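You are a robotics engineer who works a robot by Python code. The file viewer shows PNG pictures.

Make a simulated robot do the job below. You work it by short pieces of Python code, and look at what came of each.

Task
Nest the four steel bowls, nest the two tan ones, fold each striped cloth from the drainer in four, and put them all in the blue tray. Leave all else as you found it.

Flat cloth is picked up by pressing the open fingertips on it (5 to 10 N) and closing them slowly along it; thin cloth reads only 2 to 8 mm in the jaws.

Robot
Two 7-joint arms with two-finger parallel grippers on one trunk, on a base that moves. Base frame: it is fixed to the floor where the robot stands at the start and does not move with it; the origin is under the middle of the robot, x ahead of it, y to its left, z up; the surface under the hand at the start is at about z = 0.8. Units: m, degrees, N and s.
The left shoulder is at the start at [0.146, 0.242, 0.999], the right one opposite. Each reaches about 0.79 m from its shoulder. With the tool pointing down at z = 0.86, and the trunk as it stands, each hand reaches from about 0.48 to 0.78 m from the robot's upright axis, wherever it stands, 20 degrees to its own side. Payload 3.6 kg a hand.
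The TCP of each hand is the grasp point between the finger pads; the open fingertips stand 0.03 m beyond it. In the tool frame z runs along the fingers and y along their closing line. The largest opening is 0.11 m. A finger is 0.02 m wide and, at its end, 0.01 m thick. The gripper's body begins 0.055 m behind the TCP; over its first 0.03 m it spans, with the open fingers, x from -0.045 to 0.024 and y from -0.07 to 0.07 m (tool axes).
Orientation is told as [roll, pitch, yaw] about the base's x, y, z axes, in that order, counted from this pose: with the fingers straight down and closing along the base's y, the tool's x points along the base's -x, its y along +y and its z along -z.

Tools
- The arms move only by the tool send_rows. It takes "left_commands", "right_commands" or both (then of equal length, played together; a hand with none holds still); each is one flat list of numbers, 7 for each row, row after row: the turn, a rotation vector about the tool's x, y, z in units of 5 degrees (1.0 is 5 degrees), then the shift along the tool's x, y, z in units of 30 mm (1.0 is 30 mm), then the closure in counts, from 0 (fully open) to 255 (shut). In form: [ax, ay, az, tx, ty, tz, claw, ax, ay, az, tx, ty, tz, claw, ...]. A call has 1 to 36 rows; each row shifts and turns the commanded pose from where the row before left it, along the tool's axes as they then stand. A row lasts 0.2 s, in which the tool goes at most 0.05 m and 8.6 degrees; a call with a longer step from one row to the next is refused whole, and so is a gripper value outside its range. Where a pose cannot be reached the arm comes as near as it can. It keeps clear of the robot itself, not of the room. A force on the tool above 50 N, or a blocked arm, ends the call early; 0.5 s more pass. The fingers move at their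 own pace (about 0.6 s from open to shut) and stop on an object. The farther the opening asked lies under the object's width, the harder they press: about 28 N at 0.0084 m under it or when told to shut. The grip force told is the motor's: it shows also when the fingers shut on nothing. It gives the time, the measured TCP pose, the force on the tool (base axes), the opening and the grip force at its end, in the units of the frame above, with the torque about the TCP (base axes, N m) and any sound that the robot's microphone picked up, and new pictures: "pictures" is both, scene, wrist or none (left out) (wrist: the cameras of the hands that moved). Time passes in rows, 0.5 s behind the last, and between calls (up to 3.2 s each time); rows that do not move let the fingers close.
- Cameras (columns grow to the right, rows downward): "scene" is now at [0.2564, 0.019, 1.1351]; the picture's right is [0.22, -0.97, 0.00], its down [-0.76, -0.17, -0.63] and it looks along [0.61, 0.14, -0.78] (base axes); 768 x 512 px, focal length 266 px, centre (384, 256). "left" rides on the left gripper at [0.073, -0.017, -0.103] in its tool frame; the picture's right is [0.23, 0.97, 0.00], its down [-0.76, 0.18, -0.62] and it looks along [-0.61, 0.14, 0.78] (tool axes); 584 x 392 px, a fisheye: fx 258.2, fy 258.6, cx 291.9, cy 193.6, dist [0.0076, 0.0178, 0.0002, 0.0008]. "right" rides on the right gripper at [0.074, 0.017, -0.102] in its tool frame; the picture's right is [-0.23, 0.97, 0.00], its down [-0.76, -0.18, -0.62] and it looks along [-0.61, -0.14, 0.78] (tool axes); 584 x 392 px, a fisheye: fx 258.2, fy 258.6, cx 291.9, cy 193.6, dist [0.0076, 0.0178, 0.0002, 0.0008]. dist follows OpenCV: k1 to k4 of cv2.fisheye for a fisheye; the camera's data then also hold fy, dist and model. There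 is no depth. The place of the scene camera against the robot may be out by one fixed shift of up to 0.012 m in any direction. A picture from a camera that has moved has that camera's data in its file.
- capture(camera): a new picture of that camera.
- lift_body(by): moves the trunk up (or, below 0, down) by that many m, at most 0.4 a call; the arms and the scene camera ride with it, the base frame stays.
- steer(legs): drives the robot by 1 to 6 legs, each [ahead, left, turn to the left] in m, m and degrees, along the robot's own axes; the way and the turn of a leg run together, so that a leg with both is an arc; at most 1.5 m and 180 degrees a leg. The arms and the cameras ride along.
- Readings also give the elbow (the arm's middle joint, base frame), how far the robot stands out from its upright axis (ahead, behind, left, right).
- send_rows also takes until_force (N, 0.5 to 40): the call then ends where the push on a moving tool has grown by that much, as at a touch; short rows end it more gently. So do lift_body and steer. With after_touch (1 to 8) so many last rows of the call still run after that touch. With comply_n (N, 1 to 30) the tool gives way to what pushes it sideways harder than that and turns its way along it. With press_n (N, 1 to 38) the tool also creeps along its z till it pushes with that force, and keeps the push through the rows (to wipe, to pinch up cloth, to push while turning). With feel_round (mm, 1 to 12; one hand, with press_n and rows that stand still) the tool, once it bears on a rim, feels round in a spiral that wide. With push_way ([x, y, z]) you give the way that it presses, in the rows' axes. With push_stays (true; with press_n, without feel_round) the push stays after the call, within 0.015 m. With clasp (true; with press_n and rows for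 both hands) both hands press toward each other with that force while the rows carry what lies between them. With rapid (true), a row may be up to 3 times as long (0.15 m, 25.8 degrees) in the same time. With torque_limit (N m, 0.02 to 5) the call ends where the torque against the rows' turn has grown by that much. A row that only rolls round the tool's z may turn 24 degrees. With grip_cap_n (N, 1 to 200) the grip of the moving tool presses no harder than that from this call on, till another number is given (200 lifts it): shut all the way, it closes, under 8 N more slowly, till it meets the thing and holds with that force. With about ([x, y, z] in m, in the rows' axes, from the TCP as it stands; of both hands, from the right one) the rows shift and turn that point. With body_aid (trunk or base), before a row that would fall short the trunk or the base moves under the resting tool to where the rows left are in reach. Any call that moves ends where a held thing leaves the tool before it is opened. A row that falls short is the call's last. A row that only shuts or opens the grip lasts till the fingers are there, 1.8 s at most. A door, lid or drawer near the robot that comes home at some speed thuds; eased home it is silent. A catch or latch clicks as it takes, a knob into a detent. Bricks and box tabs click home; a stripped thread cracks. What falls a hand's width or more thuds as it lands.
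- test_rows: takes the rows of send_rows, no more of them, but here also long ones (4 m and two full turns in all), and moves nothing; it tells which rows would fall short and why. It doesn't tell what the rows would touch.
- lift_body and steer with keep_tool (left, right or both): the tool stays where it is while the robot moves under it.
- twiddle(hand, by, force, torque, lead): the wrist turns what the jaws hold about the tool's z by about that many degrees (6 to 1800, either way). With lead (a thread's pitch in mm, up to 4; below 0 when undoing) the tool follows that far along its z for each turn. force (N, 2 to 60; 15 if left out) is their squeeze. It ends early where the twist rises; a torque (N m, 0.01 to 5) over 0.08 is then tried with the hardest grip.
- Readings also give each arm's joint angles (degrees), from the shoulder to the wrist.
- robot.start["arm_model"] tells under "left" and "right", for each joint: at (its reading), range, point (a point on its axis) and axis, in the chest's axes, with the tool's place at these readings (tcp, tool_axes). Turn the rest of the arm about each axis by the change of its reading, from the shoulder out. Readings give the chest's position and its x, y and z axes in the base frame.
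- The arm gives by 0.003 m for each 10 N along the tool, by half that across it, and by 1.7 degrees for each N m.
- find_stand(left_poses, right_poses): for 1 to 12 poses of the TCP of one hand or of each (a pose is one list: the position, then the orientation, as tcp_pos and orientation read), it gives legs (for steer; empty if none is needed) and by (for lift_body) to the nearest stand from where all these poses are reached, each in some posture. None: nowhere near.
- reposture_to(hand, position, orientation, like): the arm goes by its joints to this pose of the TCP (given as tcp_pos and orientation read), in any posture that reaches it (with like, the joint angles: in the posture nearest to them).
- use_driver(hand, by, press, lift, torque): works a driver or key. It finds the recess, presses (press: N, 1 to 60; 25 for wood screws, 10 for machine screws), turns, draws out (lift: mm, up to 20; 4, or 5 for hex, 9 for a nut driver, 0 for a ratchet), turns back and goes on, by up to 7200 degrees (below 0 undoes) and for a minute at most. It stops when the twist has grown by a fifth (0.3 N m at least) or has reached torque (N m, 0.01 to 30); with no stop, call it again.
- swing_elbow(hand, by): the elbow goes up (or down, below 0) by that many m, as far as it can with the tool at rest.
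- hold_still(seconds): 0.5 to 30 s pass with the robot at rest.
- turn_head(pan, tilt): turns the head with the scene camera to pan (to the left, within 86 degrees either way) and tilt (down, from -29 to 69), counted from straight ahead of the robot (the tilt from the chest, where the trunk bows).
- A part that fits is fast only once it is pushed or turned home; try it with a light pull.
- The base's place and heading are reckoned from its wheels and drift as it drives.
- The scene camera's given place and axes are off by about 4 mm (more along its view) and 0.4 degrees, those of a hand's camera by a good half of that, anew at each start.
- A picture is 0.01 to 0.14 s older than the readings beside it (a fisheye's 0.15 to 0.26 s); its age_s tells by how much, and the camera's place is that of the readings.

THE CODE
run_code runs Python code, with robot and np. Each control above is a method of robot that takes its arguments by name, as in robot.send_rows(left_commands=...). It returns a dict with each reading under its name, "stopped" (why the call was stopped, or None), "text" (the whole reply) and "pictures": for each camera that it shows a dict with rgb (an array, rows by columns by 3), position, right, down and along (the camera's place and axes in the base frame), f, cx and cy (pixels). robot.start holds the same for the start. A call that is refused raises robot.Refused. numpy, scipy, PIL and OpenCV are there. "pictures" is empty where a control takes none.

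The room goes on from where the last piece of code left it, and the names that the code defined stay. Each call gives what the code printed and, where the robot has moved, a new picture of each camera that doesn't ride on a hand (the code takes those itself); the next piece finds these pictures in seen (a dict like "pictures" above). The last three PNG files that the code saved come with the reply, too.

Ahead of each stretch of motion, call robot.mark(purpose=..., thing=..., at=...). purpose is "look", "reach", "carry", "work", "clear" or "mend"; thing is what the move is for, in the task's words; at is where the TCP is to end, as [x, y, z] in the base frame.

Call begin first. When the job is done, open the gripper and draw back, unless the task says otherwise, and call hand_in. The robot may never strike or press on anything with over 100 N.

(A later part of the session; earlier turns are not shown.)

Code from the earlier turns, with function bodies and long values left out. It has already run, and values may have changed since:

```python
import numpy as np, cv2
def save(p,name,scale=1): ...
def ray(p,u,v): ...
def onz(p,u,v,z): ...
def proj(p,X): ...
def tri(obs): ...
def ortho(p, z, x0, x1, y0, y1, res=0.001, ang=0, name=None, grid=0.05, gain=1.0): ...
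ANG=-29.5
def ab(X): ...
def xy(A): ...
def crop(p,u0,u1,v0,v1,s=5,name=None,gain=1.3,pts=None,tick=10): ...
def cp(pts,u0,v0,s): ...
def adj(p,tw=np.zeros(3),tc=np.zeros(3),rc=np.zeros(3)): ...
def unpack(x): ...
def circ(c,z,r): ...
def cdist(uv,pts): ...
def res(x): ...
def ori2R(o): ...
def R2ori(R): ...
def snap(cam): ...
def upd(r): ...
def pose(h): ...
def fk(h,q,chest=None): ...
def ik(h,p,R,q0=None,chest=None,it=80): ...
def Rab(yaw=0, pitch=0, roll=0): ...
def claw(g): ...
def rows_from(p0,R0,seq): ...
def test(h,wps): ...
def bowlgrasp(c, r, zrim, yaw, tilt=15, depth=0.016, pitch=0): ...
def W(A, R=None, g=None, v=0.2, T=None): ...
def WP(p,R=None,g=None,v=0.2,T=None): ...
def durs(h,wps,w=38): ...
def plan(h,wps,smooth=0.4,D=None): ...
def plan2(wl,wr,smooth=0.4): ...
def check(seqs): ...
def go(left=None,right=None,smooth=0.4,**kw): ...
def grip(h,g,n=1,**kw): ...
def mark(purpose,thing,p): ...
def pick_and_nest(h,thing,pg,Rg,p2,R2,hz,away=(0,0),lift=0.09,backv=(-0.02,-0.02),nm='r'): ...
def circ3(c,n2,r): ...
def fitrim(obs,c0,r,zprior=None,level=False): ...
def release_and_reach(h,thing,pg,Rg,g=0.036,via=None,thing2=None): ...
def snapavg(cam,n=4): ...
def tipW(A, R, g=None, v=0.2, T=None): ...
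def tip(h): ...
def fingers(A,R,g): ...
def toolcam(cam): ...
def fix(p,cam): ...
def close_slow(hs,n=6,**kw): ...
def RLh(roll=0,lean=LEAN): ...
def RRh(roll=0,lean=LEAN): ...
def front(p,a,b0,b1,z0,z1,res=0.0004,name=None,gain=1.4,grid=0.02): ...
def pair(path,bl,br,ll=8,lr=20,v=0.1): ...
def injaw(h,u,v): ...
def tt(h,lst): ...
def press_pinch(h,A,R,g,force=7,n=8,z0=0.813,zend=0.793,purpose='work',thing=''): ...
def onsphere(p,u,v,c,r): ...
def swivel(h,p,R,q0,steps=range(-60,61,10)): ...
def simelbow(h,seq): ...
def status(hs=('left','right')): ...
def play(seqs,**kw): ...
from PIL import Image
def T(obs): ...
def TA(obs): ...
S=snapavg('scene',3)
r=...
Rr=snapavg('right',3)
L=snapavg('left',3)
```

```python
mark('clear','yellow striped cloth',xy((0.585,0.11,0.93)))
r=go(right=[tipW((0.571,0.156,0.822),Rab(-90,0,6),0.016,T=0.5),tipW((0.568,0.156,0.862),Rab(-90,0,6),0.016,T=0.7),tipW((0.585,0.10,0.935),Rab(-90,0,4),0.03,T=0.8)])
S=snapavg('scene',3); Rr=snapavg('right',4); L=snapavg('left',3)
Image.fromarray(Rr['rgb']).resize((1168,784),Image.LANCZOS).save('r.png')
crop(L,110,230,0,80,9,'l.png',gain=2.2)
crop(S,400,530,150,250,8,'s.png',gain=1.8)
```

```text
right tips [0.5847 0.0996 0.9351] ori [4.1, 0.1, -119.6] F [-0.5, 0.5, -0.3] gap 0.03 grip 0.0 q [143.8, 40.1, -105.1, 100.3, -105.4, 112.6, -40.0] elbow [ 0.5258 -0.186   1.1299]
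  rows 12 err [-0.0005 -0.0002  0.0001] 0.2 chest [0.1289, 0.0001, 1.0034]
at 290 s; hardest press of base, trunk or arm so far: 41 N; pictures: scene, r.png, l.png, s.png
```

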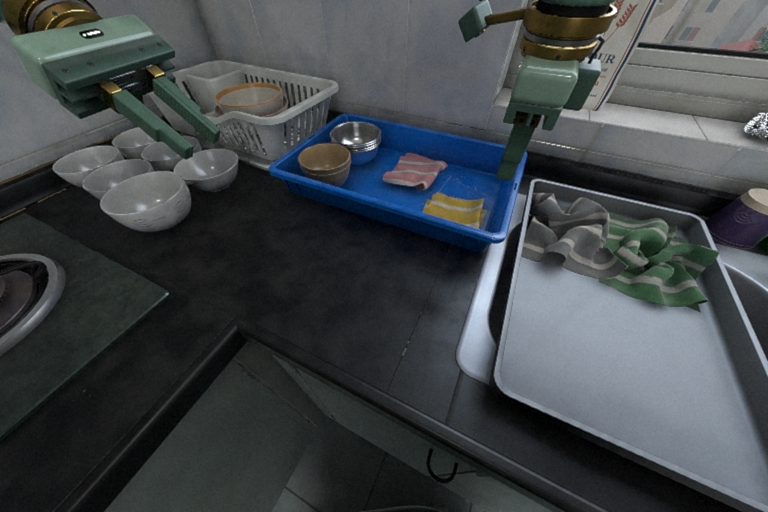

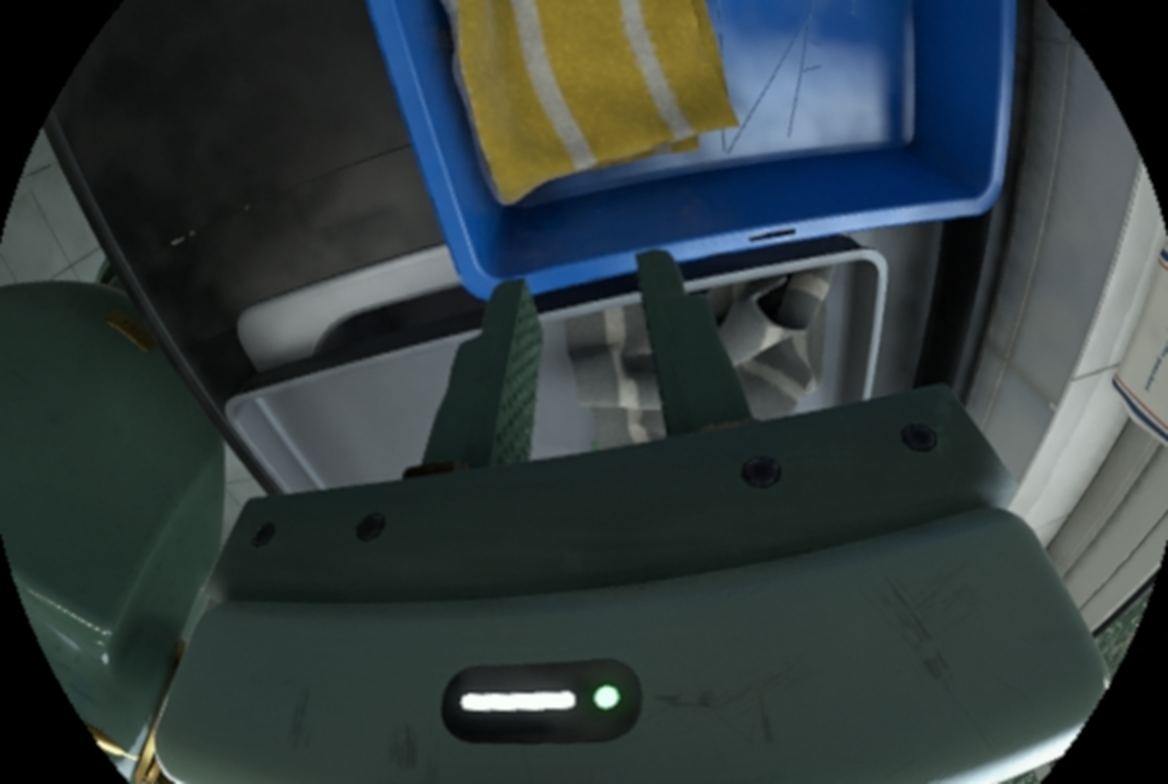

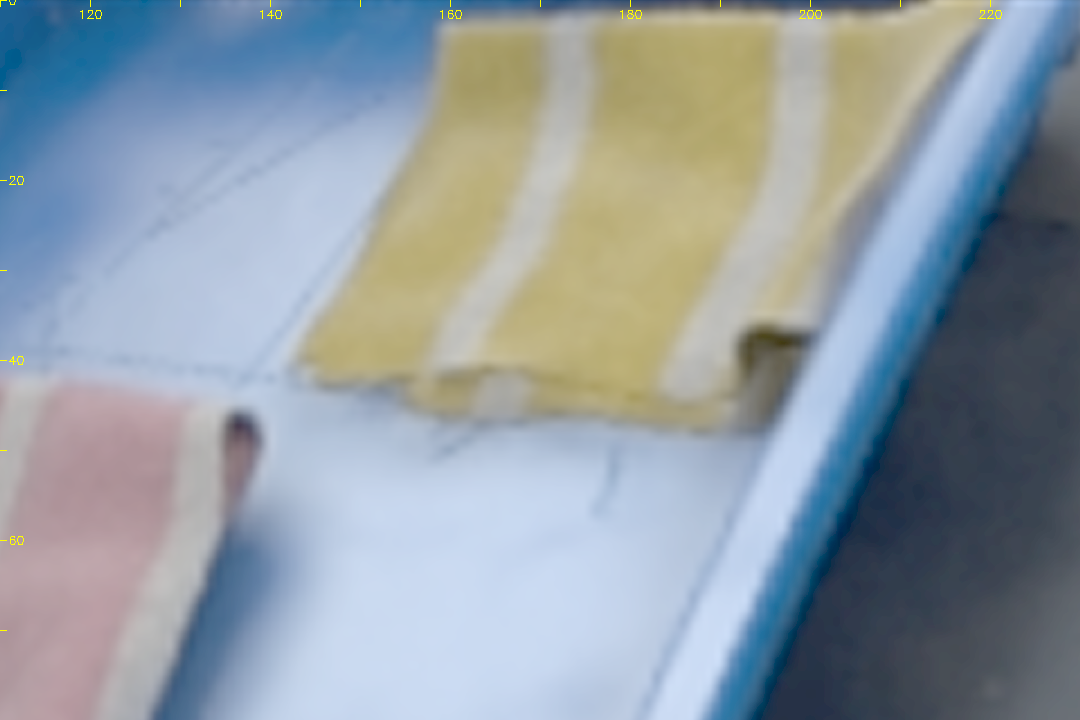

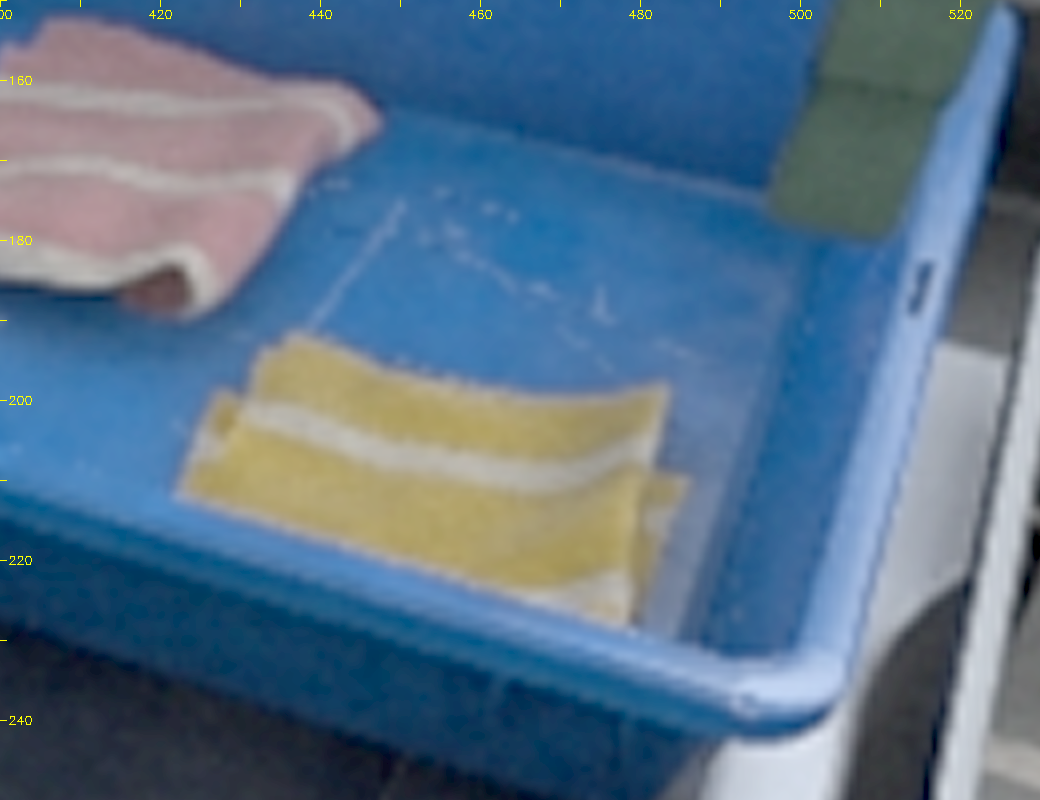

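```python
for nm,(u,v) in (('lowL',(427.5,199)),('upL1',(432.5,194)),('upL2',(436.5,191.5)),('upR',(483.5,198)),('lowR',(486,209.5))):
    print(nm,np.round(ab(onz(S,u,v,0.807)),3))
for nm,(u,v) in (('upR',(369.5,62)),('lowR',(349,74))):
    print(nm,np.round(ab(onz(Rr,u,v,0.807)),3))
TA([(S,483.5,198),(Rr,369.5,62)]);TA([(S,486,209.5),(Rr,349,74)])
S=snapavg('scene',8)
crop(S,510,730,175,325,6,'s.png',gain=1.7)
ortho(S,0.812,0.50,0.80,-0.27,0.08,res=0.0003,ang=ANG,name='o.png',gain=1.6)
crop(Rr,270,450,110,240,7,'r.png',gain=2.2)
```

```text
lowL [0.638 0.212 0.807]
upL1 [0.657 0.208 0.807]
upL2 [0.668 0.203 0.807]
upR [0.684 0.113 0.807]
lowR [0.652 0.102 0.807]
upR [0.678 0.112 0.807]
lowR [0.654 0.103 0.807]
[0.6761 0.1134 0.8128] [[-0.1, -0.0], [0.0, 0.1]]
[0.6548 0.1024 0.8046] [[-0.1, -0.0], [0.0, 0.1]]
at 290 s; hardest press of base, trunk or arm so far: 41 N; pictures: s.png, o.png, r.png
```

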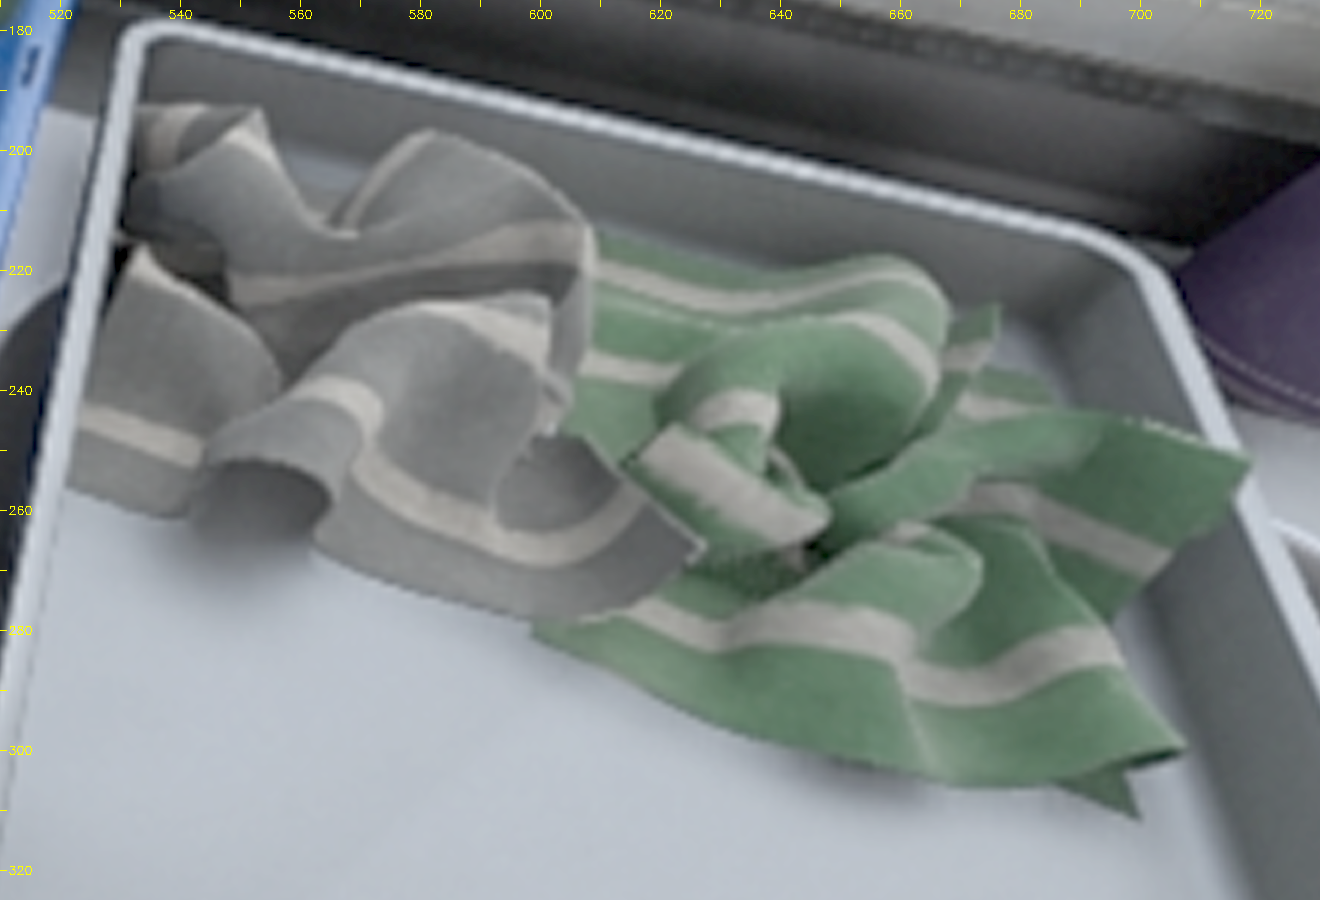

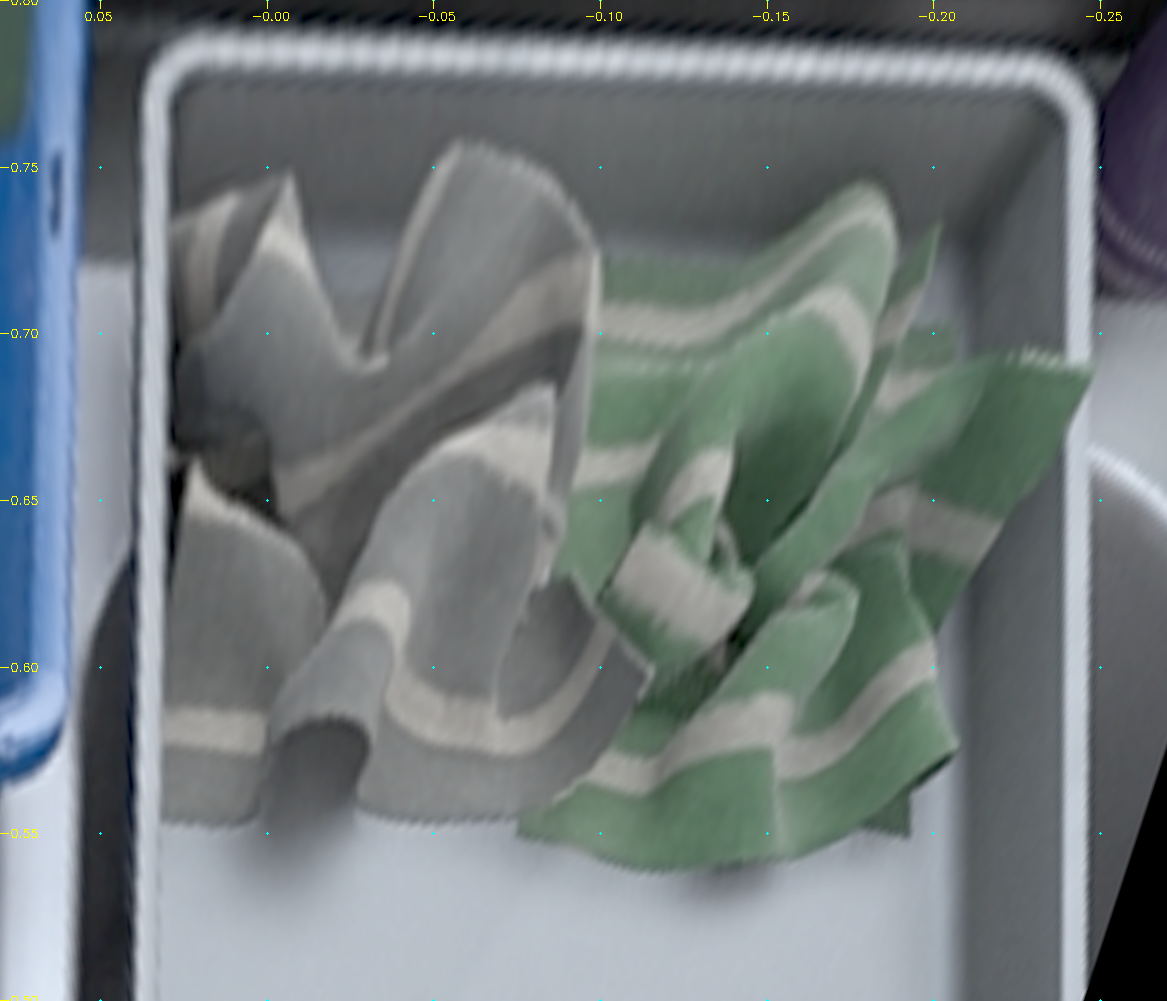

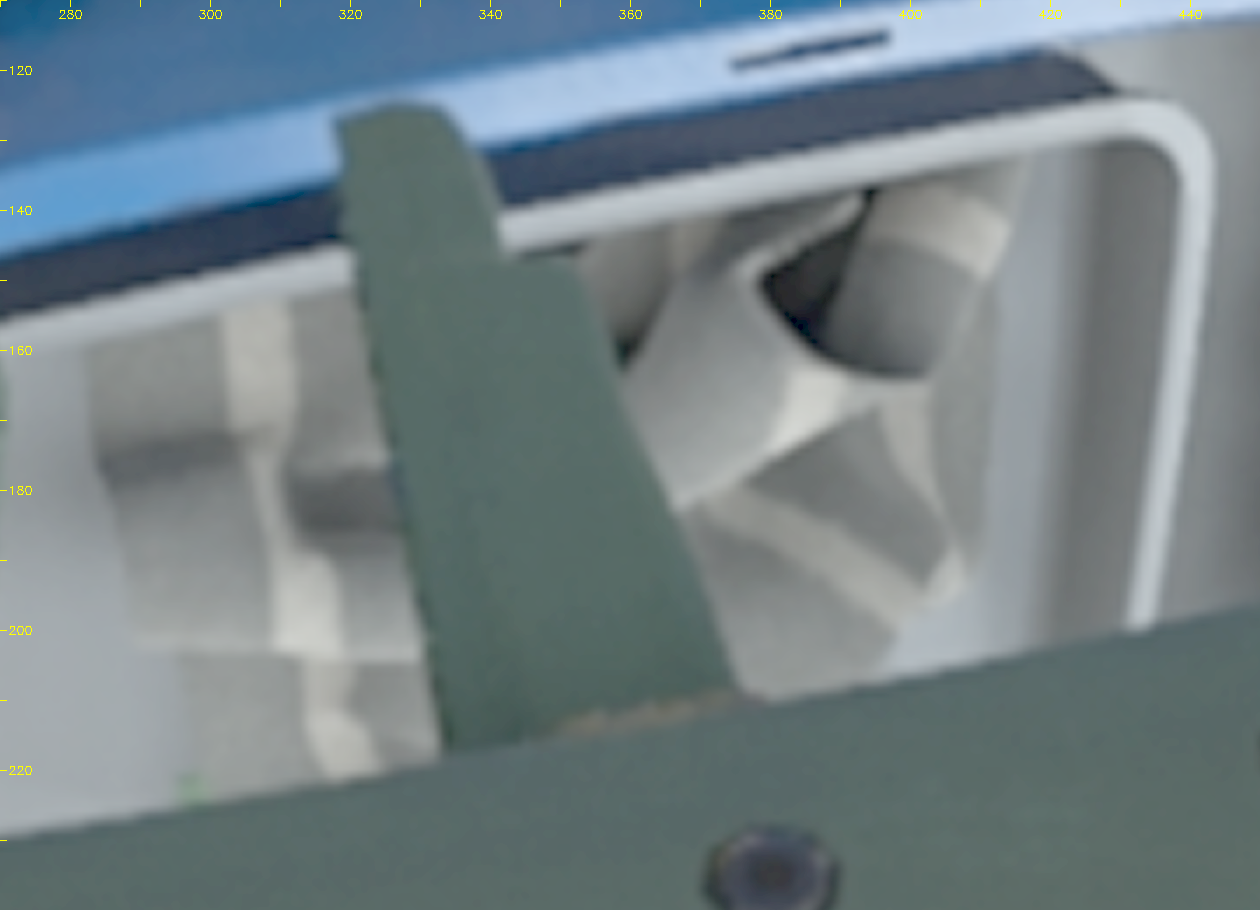

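```python
S0=S; R0=Rr
mark('reach','grey striped cloth',xy((0.565,-0.095,0.825)))
r=go(right=[tipW((0.545,-0.085,0.905),Rab(-8,15),0.045,T=2.2)])
Rr=snapavg('right',5); S=snapavg('scene',3)
Image.fromarray(Rr['rgb']).resize((1168,784),Image.LANCZOS).save('r0.png')
crop(Rr,200,400,40,230,6,'r.png',gain=1.8)
```

```text
right tips [ 0.5452 -0.0853  0.9053] ori [0.3, -14.8, -37.5] F [-0.3, 0.7, 0.1] gap 0.0441 grip 0.1 q [152.2, 77.3, -105.7, 136.6, -126.2, 127.3, -130.5] elbow [ 0.4609 -0.3598  1.0542]
  rows 13 err [-0.     -0.0006  0.0003] 0.4 chest [0.1287, -0.0, 1.0036]
at 292 s; hardest press of base, trunk or arm so far: 41 N; pictures: scene, r0.png, r.png
```

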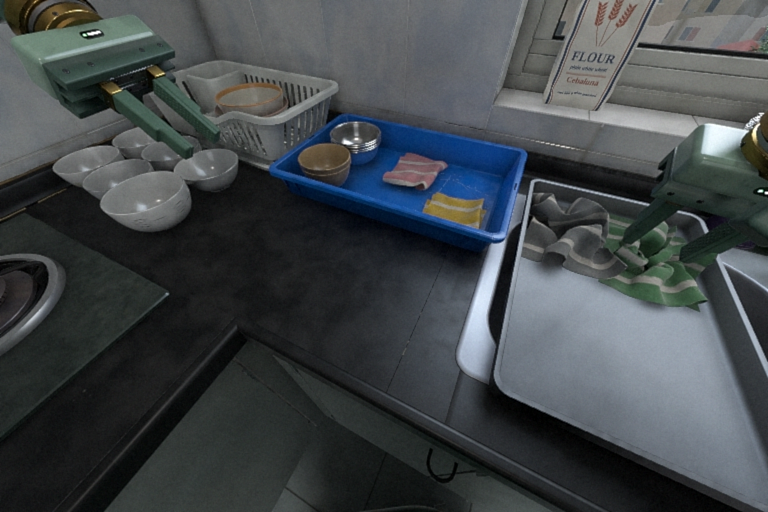

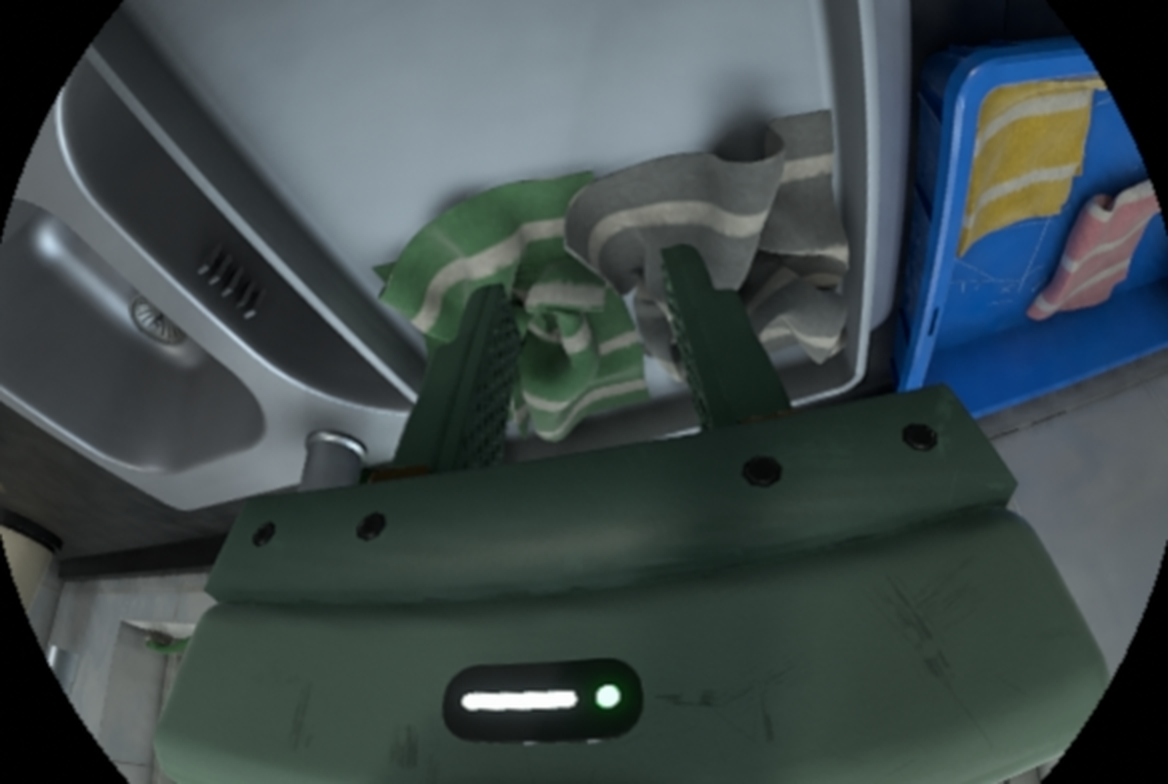

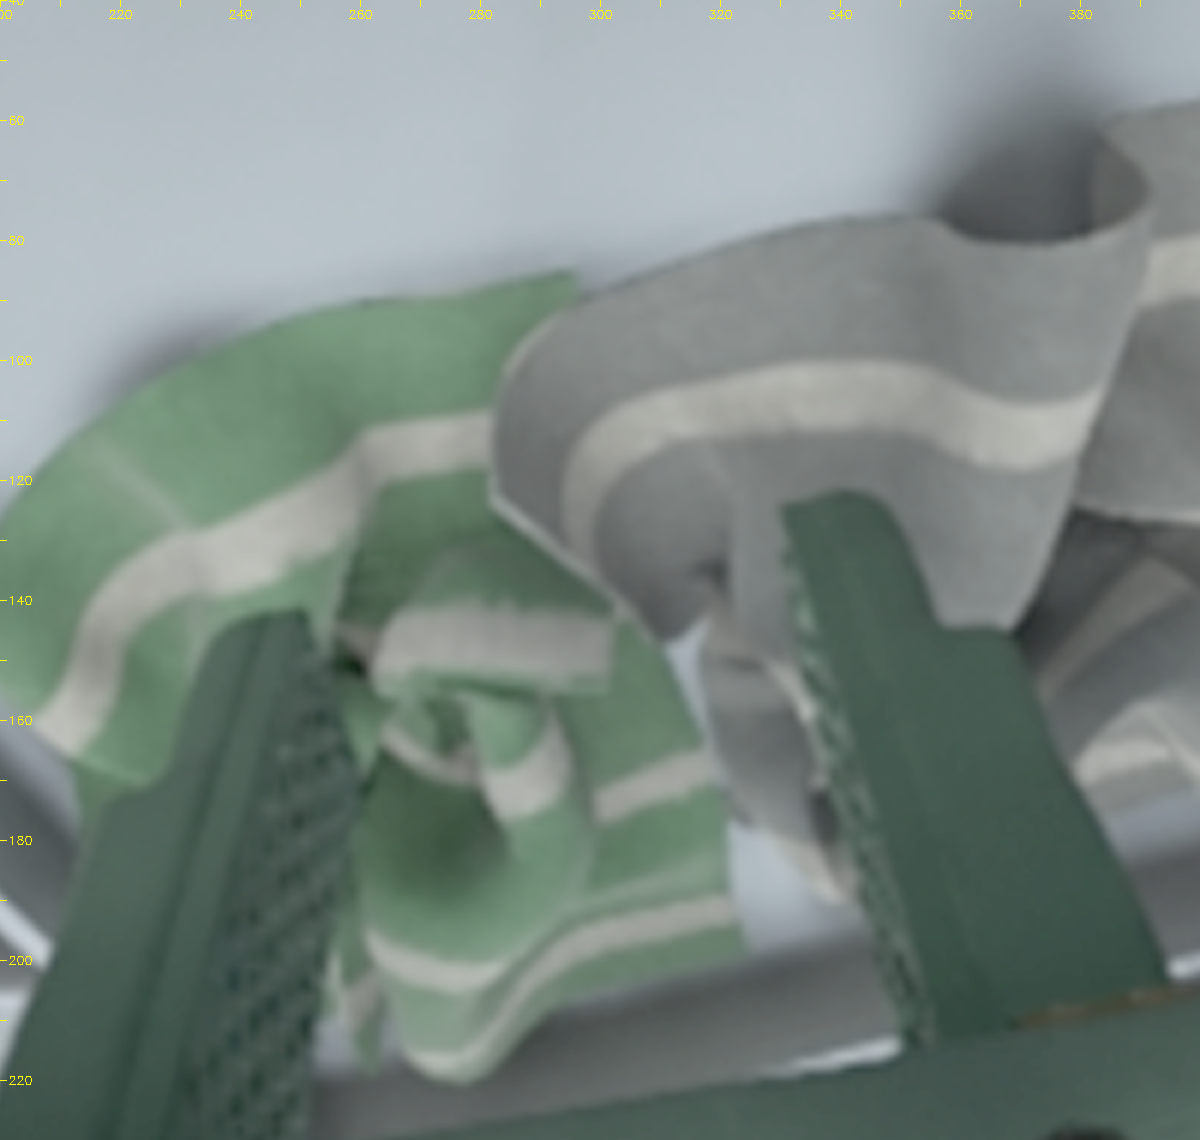

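```python
print('corner');gc=TA([(S0,627,266),(Rr,282,123.5)])
print('stripe end');TA([(S0,615.5,255.5),(Rr,299,137)])
print('edge');TA([(S0,603,247),(Rr,311,147)])
print('green FL (floor)');TA([(S0,598,280),(Rr,296,85)])
print('green white patch');TA([(S0,621,245.5),(Rr,302,155)]);TA([(S0,616,251.5),(Rr,302,144)]);TA([(S0,648,261),(Rr,262,153)])
# short edge: match by epipolar search
def edge_match(P1,pts1,P2,pts2):
    from scipy.interpolate import interp1d
    pts2=np.array(pts2,float); t=np.linspace(0,len(pts2)-1,120); q=interp1d(np.arange(len(pts2)),pts2,axis=0)(t)
    for (u,v) in pts1:
        best=None
        for w in q:
            p,res=tri([(P1,u,v),(P2,*w)]); e=sum(np.linalg.norm(x) for x in res)
            if best is None or e<best[0]: best=(e,p,w)
        print((u,v),np.round(ab(best[1]),4),np.round(best[2],1),round(best[0],2))
edge_match(Rr,[(282,112),(285,101),(295,91),(310,84),(330,77.5)],S0,[(627,266),(622,271),(614,275.5),(606,278),(597,278),(585,275),(572,271),(562,265)])
```

```text
corner
[ 0.5833 -0.1057  0.8249] [[-0.3, -0.4], [-0.6, -0.3]]
stripe end
[ 0.6128 -0.0993  0.8148] [[-0.4, -0.9], [-1.1, -0.8]]
edge
[ 0.6495 -0.0953  0.7953] [[-0.2, -0.6], [-0.7, -0.6]]
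green FL (floor)
[ 0.5654 -0.0825  0.7984] [[0.1, 0.1], [0.2, 0.1]]
green white patch
[ 0.6289 -0.1028  0.824 ] [[-0.4, -1.2], [-1.4, -1.2]]
[ 0.6208 -0.0994  0.8168] [[-0.5, -1.2], [-1.5, -1.2]]
[ 0.6191 -0.143   0.8146] [[-0.2, -0.2], [-0.3, -0.1]]
(282, 112) [ 0.5739 -0.1012  0.8216] [622.3 270.7] 0.0
(285, 101) [ 0.57   -0.0961  0.8118] [614.  275.5] 0.24
(295, 91) [ 0.5344 -0.0771  0.8622] [625.2 267.8] 0.0
(310, 84) [ 0.5704 -0.07    0.7961] [587.8 275.7] 0.24
(330, 77.5) [ 0.5701 -0.05    0.7965] [573.5 271.5] 0.14
at 292 s; hardest press of base, trunk or arm so far: 41 N; pictures: none, as the robot has not moved
```

```python
R1=Rr
Rg=Rab(-180,10,-20)
zt=ab(Rg[:,2]); print(np.round(zt,3), np.round(ab(Rg[:,1]),3))
G=np.array([0.575,-0.0915,0.823]); P=G-0.04*zt; print(P)
print(tt('right',[((0.56,-0.095,0.89),Rab(-90,8,-5)),(P,Rg),(G,Rg)]))
mark('reach','grey striped cloth',xy(G))
r=go(right=[tipW((0.562,-0.095,0.89),Rab(-95,10,-6),0.04,T=2.2),tipW(P,Rg,0.035,T=2.2)])
Rr=snapavg('right',5); S=snapavg('scene',4)
crop(Rr,200,400,20,230,5,'r.png',gain=1.8)
crop(S,560,700,200,310,8,'s.png',gain=1.8)
```

```text
[-0.174  0.337 -0.925] [ 0.    -0.94  -0.342]
[ 0.5819 -0.105   0.86  ]
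every row is in reach
right tips [ 0.581  -0.1052  0.8598] ori [-19.9, -9.4, 153.8] F [-0.3, -0.3, -0.4] gap 0.0351 grip 0.0 q [118.1, 88.5, -84.6, 113.1, -101.5, 111.1, 19.0] elbow [ 0.4318 -0.3911  1.004 ]
  rows 25 err [-0.0009  0.0004 -0.0002] 0.4 chest [0.1287, -0.0, 1.0036]
at 298 s; hardest press of base, trunk or arm so far: 41 N; pictures: scene, r.png, s.png
```

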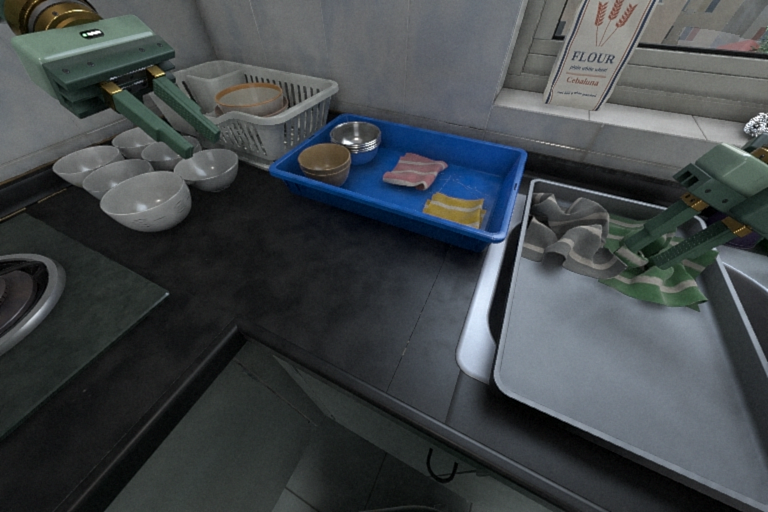

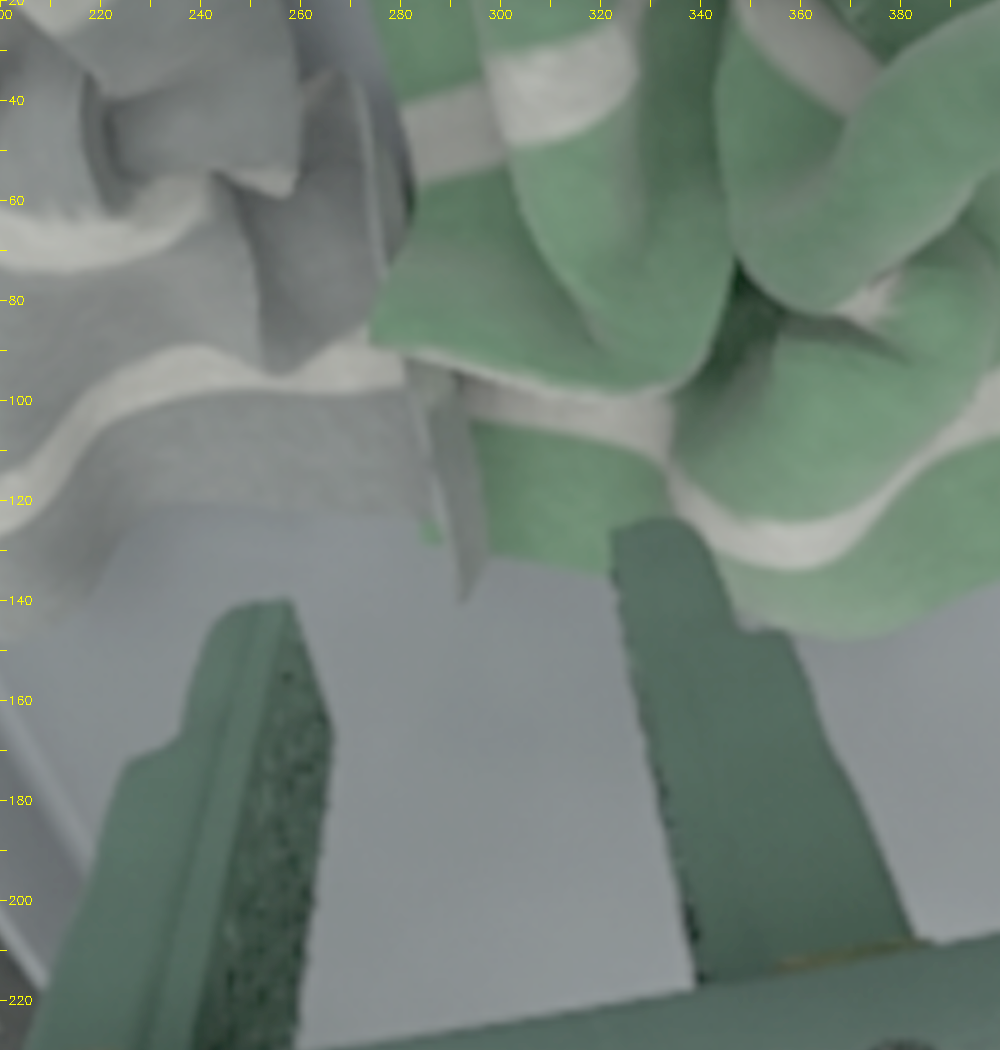

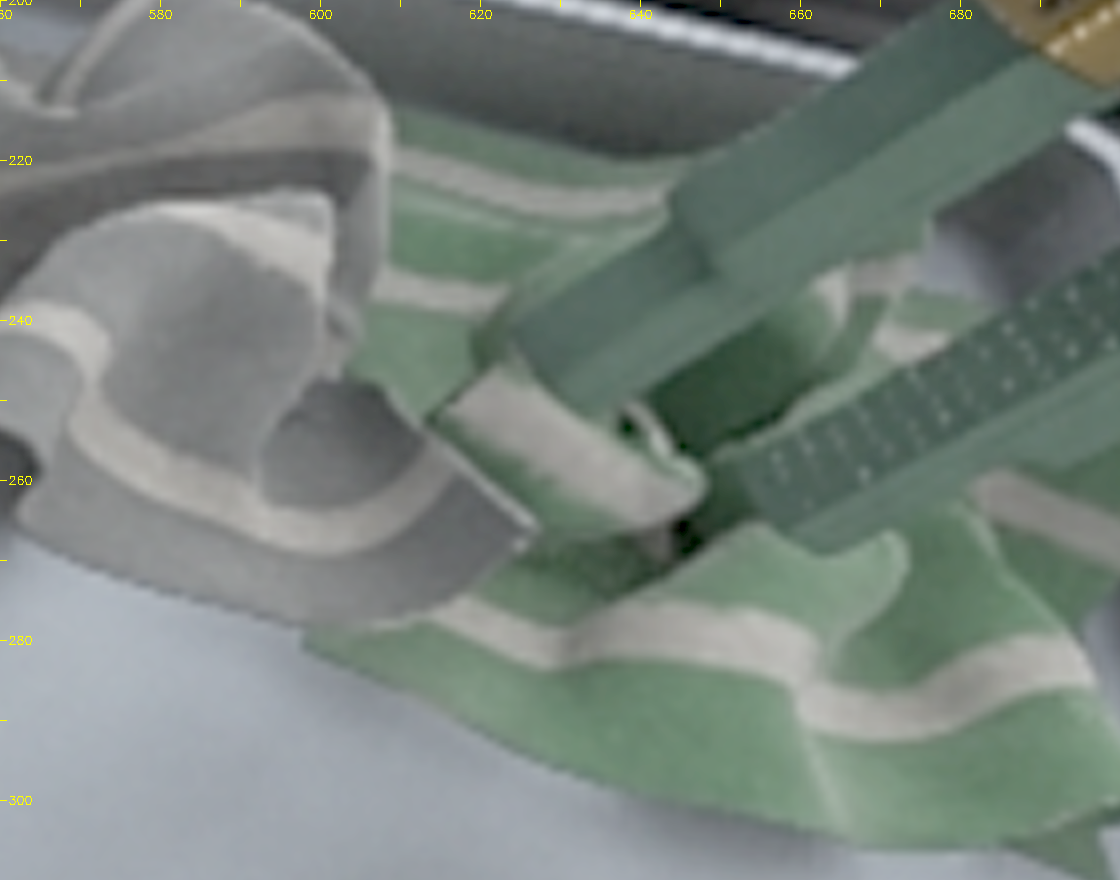

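```python
gc=TA([(R1,282,123.5),(Rr,292.5,140.5)])
TA([(R1,282,123.5),(Rr,292.5,140.5),(S,627,266)])
print('green FL');TA([(R1,296,85),(Rr,285.5,129.5)])
print('stripe end');TA([(R1,299,137),(Rr,283,96)])
print('green lump');TA([(R1,302,155),(Rr,274,88)])
print(np.round([ab(x) for x in fingers(G,Rg,0.035)],4))
```

```text
[ 0.572  -0.0991  0.8428] [[2.3, 0.2], [2.8, 0.9]]
[ 0.5704 -0.0983  0.8396] [[2.3, -3.7], [3.5, -0.3], [1.6, -2.1]]
green FL
[ 0.5585 -0.0798  0.8119] [[1.6, 0.2], [1.7, 0.5]]
stripe end
[ 0.6004 -0.0946  0.8318] [[0.5, 0.1], [0.7, 0.2]]
green lump
[ 0.6126 -0.0967  0.8439] [[0.8, 0.2], [1.3, 0.3]]
[[ 0.5652 -0.0756  0.8306]
 [ 0.5652 -0.0681  0.8334]
 [ 0.5848 -0.0745  0.8274]
 [ 0.5848 -0.0669  0.8301]
 [ 0.5652 -0.1085  0.8186]
 [ 0.5652 -0.1161  0.8159]
 [ 0.5848 -0.1074  0.8154]
 [ 0.5848 -0.1149  0.8126]
 [ 0.575  -0.0915  0.823 ]]
at 298 s; hardest press of base, trunk or arm so far: 41 N; pictures: none, as the robot has not moved
```

```python
G=np.array([0.569,-0.090,0.8235])
mark('reach','grey striped cloth',xy(G))
r=go(right=[tipW(G-0.02*zt,Rg,0.033,T=0.5),tipW(G,Rg,0.03,T=0.8)],until_force=4)
print(r['stopped'])
if r['stopped'] is None:
    G2=np.array([0.569,-0.0865,0.8205])
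    r=go(right=[tipW(G2,Rg,0.012,T=0.6),tipW(G2,Rg,0.0,T=0.6)])
Rr=snapavg('right',4); S=snapavg('scene',4)
crop(Rr,200,400,40,250,5,'r.png',gain=1.8)
crop(S,560,700,200,310,8,'s.png',gain=1.8)
status()
```

```text
right tips [ 0.5693 -0.0904  0.8235] ori [-20.2, -9.6, 154.0] F [-0.3, 0.0, -0.8] gap 0.029 grip 0.0 q [113.7, 88.8, -87.0, 117.1, -99.3, 101.1, 24.7] elbow [ 0.4306 -0.3916  0.9999]
  rows 9 err [ 0.0001 -0.0005  0.    ] 0.2 chest [0.1287, -0.0, 1.0036]
None
right tips [ 0.5691 -0.0865  0.8212] ori [-20.3, -9.2, 154.0] F [-0.2, 0.0, -0.1] gap 0.0019 grip 26.2 q [113.3, 88.6, -87.0, 117.6, -99.3, 99.8, 25.7] elbow [ 0.4314 -0.3912  1.    ]
  rows 8 err [ 0.     -0.0001  0.0007] 0.2 chest [0.1287, -0.0, 1.0036]
left tips [0.4089 0.4209 0.9752] ori [-0.2, 50.0, 60.5] F [-0.1, -0.6, 0.0] gap 0.0283 grip 0.1 q [120.8, 42.6, -83.6, 73.0, -77.6, 121.0, -119.2] elbow [0.1289 0.5682 1.043 ]
right tips [ 0.5691 -0.0865  0.8212] ori [-20.3, -9.2, 154.0] F [-0.2, 0.0, -0.1] gap 0.0019 grip 26.2 q [113.3, 88.6, -87.0, 117.6, -99.3, 99.8, 25.7] elbow [ 0.4314 -0.3912  1.    ]
at 303 s; hardest press of base, trunk or arm so far: 41 N; pictures: scene, r.png, s.png
```

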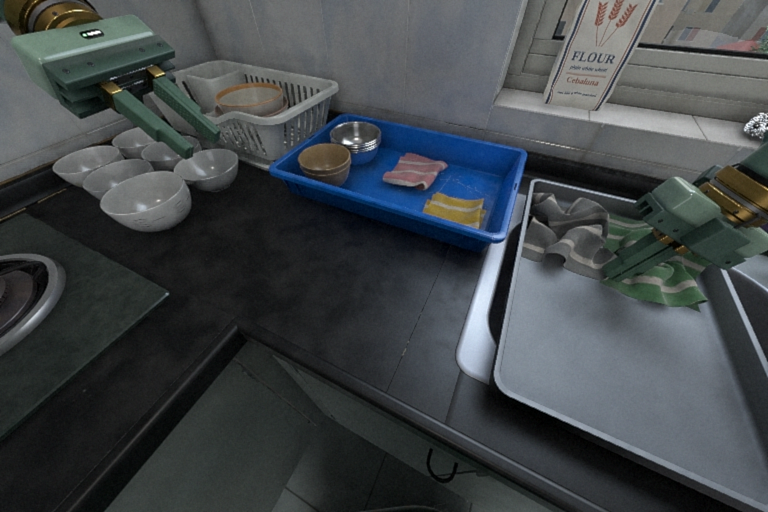

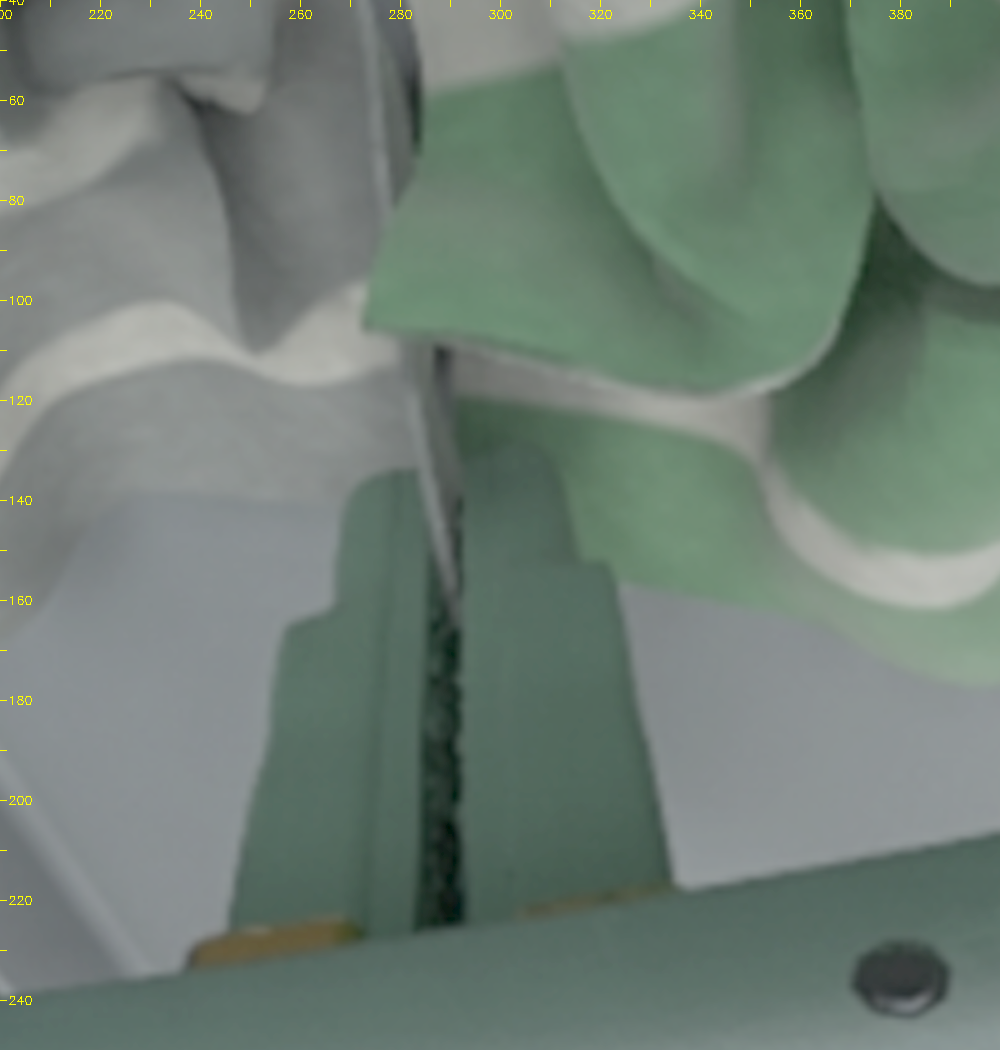

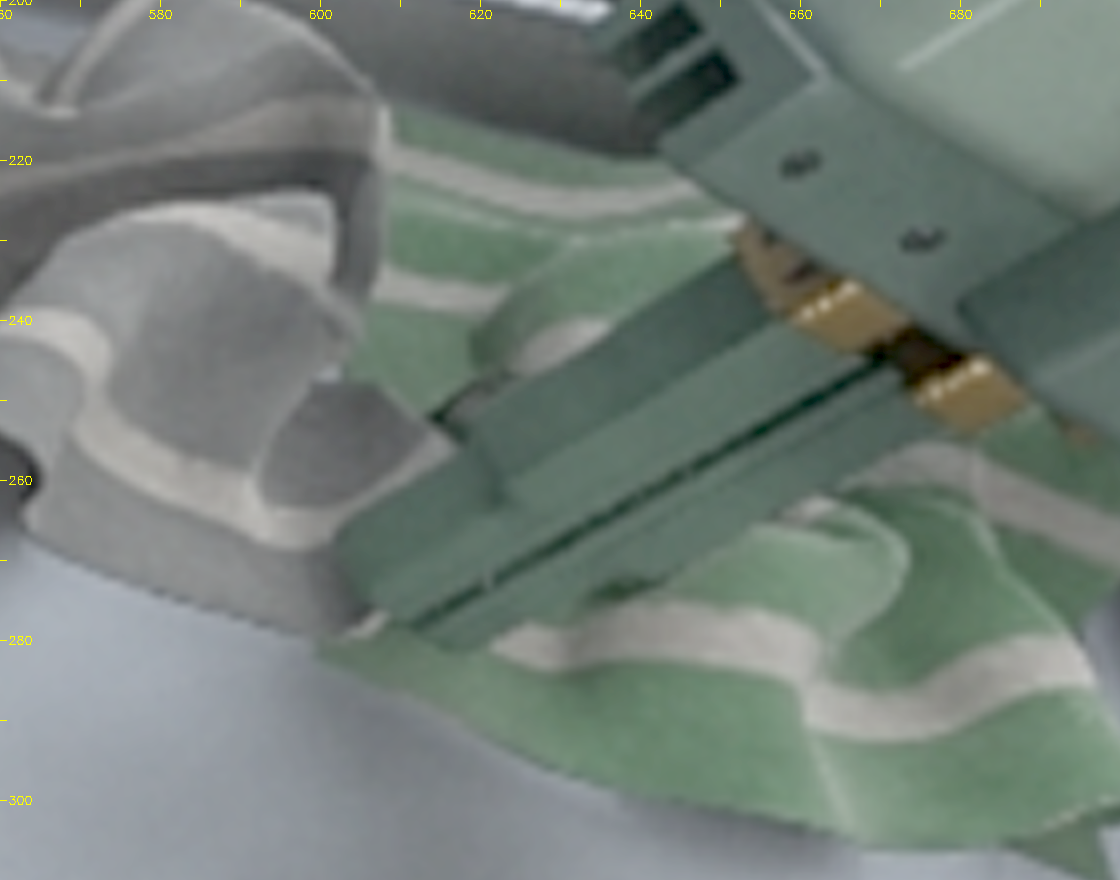

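```python
mark('carry','grey striped cloth',xy((0.44,0.235,1.115)))
r=go(right=[tipW((0.560,-0.066,0.875),Rab(-178,8,-15),None,T=0.9),tipW((0.535,-0.03,1.0),Rab(-160,6,-8),None,T=1.3)])
S=snapavg('scene',2); Rr=snapavg('right',2)
crop(S,500,760,60,330,4,'s.png',gain=1.6)
Image.fromarray(Rr['rgb']).resize((1168,784),Image.LANCZOS).save('r.png')
```

```text
right tips [ 0.5352 -0.0295  0.9994] ori [-8.1, -6.0, 171.4] F [-0.5, 0.0, -0.8] gap 0.0019 grip 26.1 q [140.1, 63.2, -83.8, 108.6, -112.6, 144.3, 7.5] elbow [ 0.502  -0.2985  1.0821]
  rows 13 err [ 0.0004  0.0003 -0.0006] 0.1 chest [0.1284, -0.0002, 1.0042]
at 306 s; hardest press of base, trunk or arm so far: 41 N; pictures: scene, s.png, r.png
```

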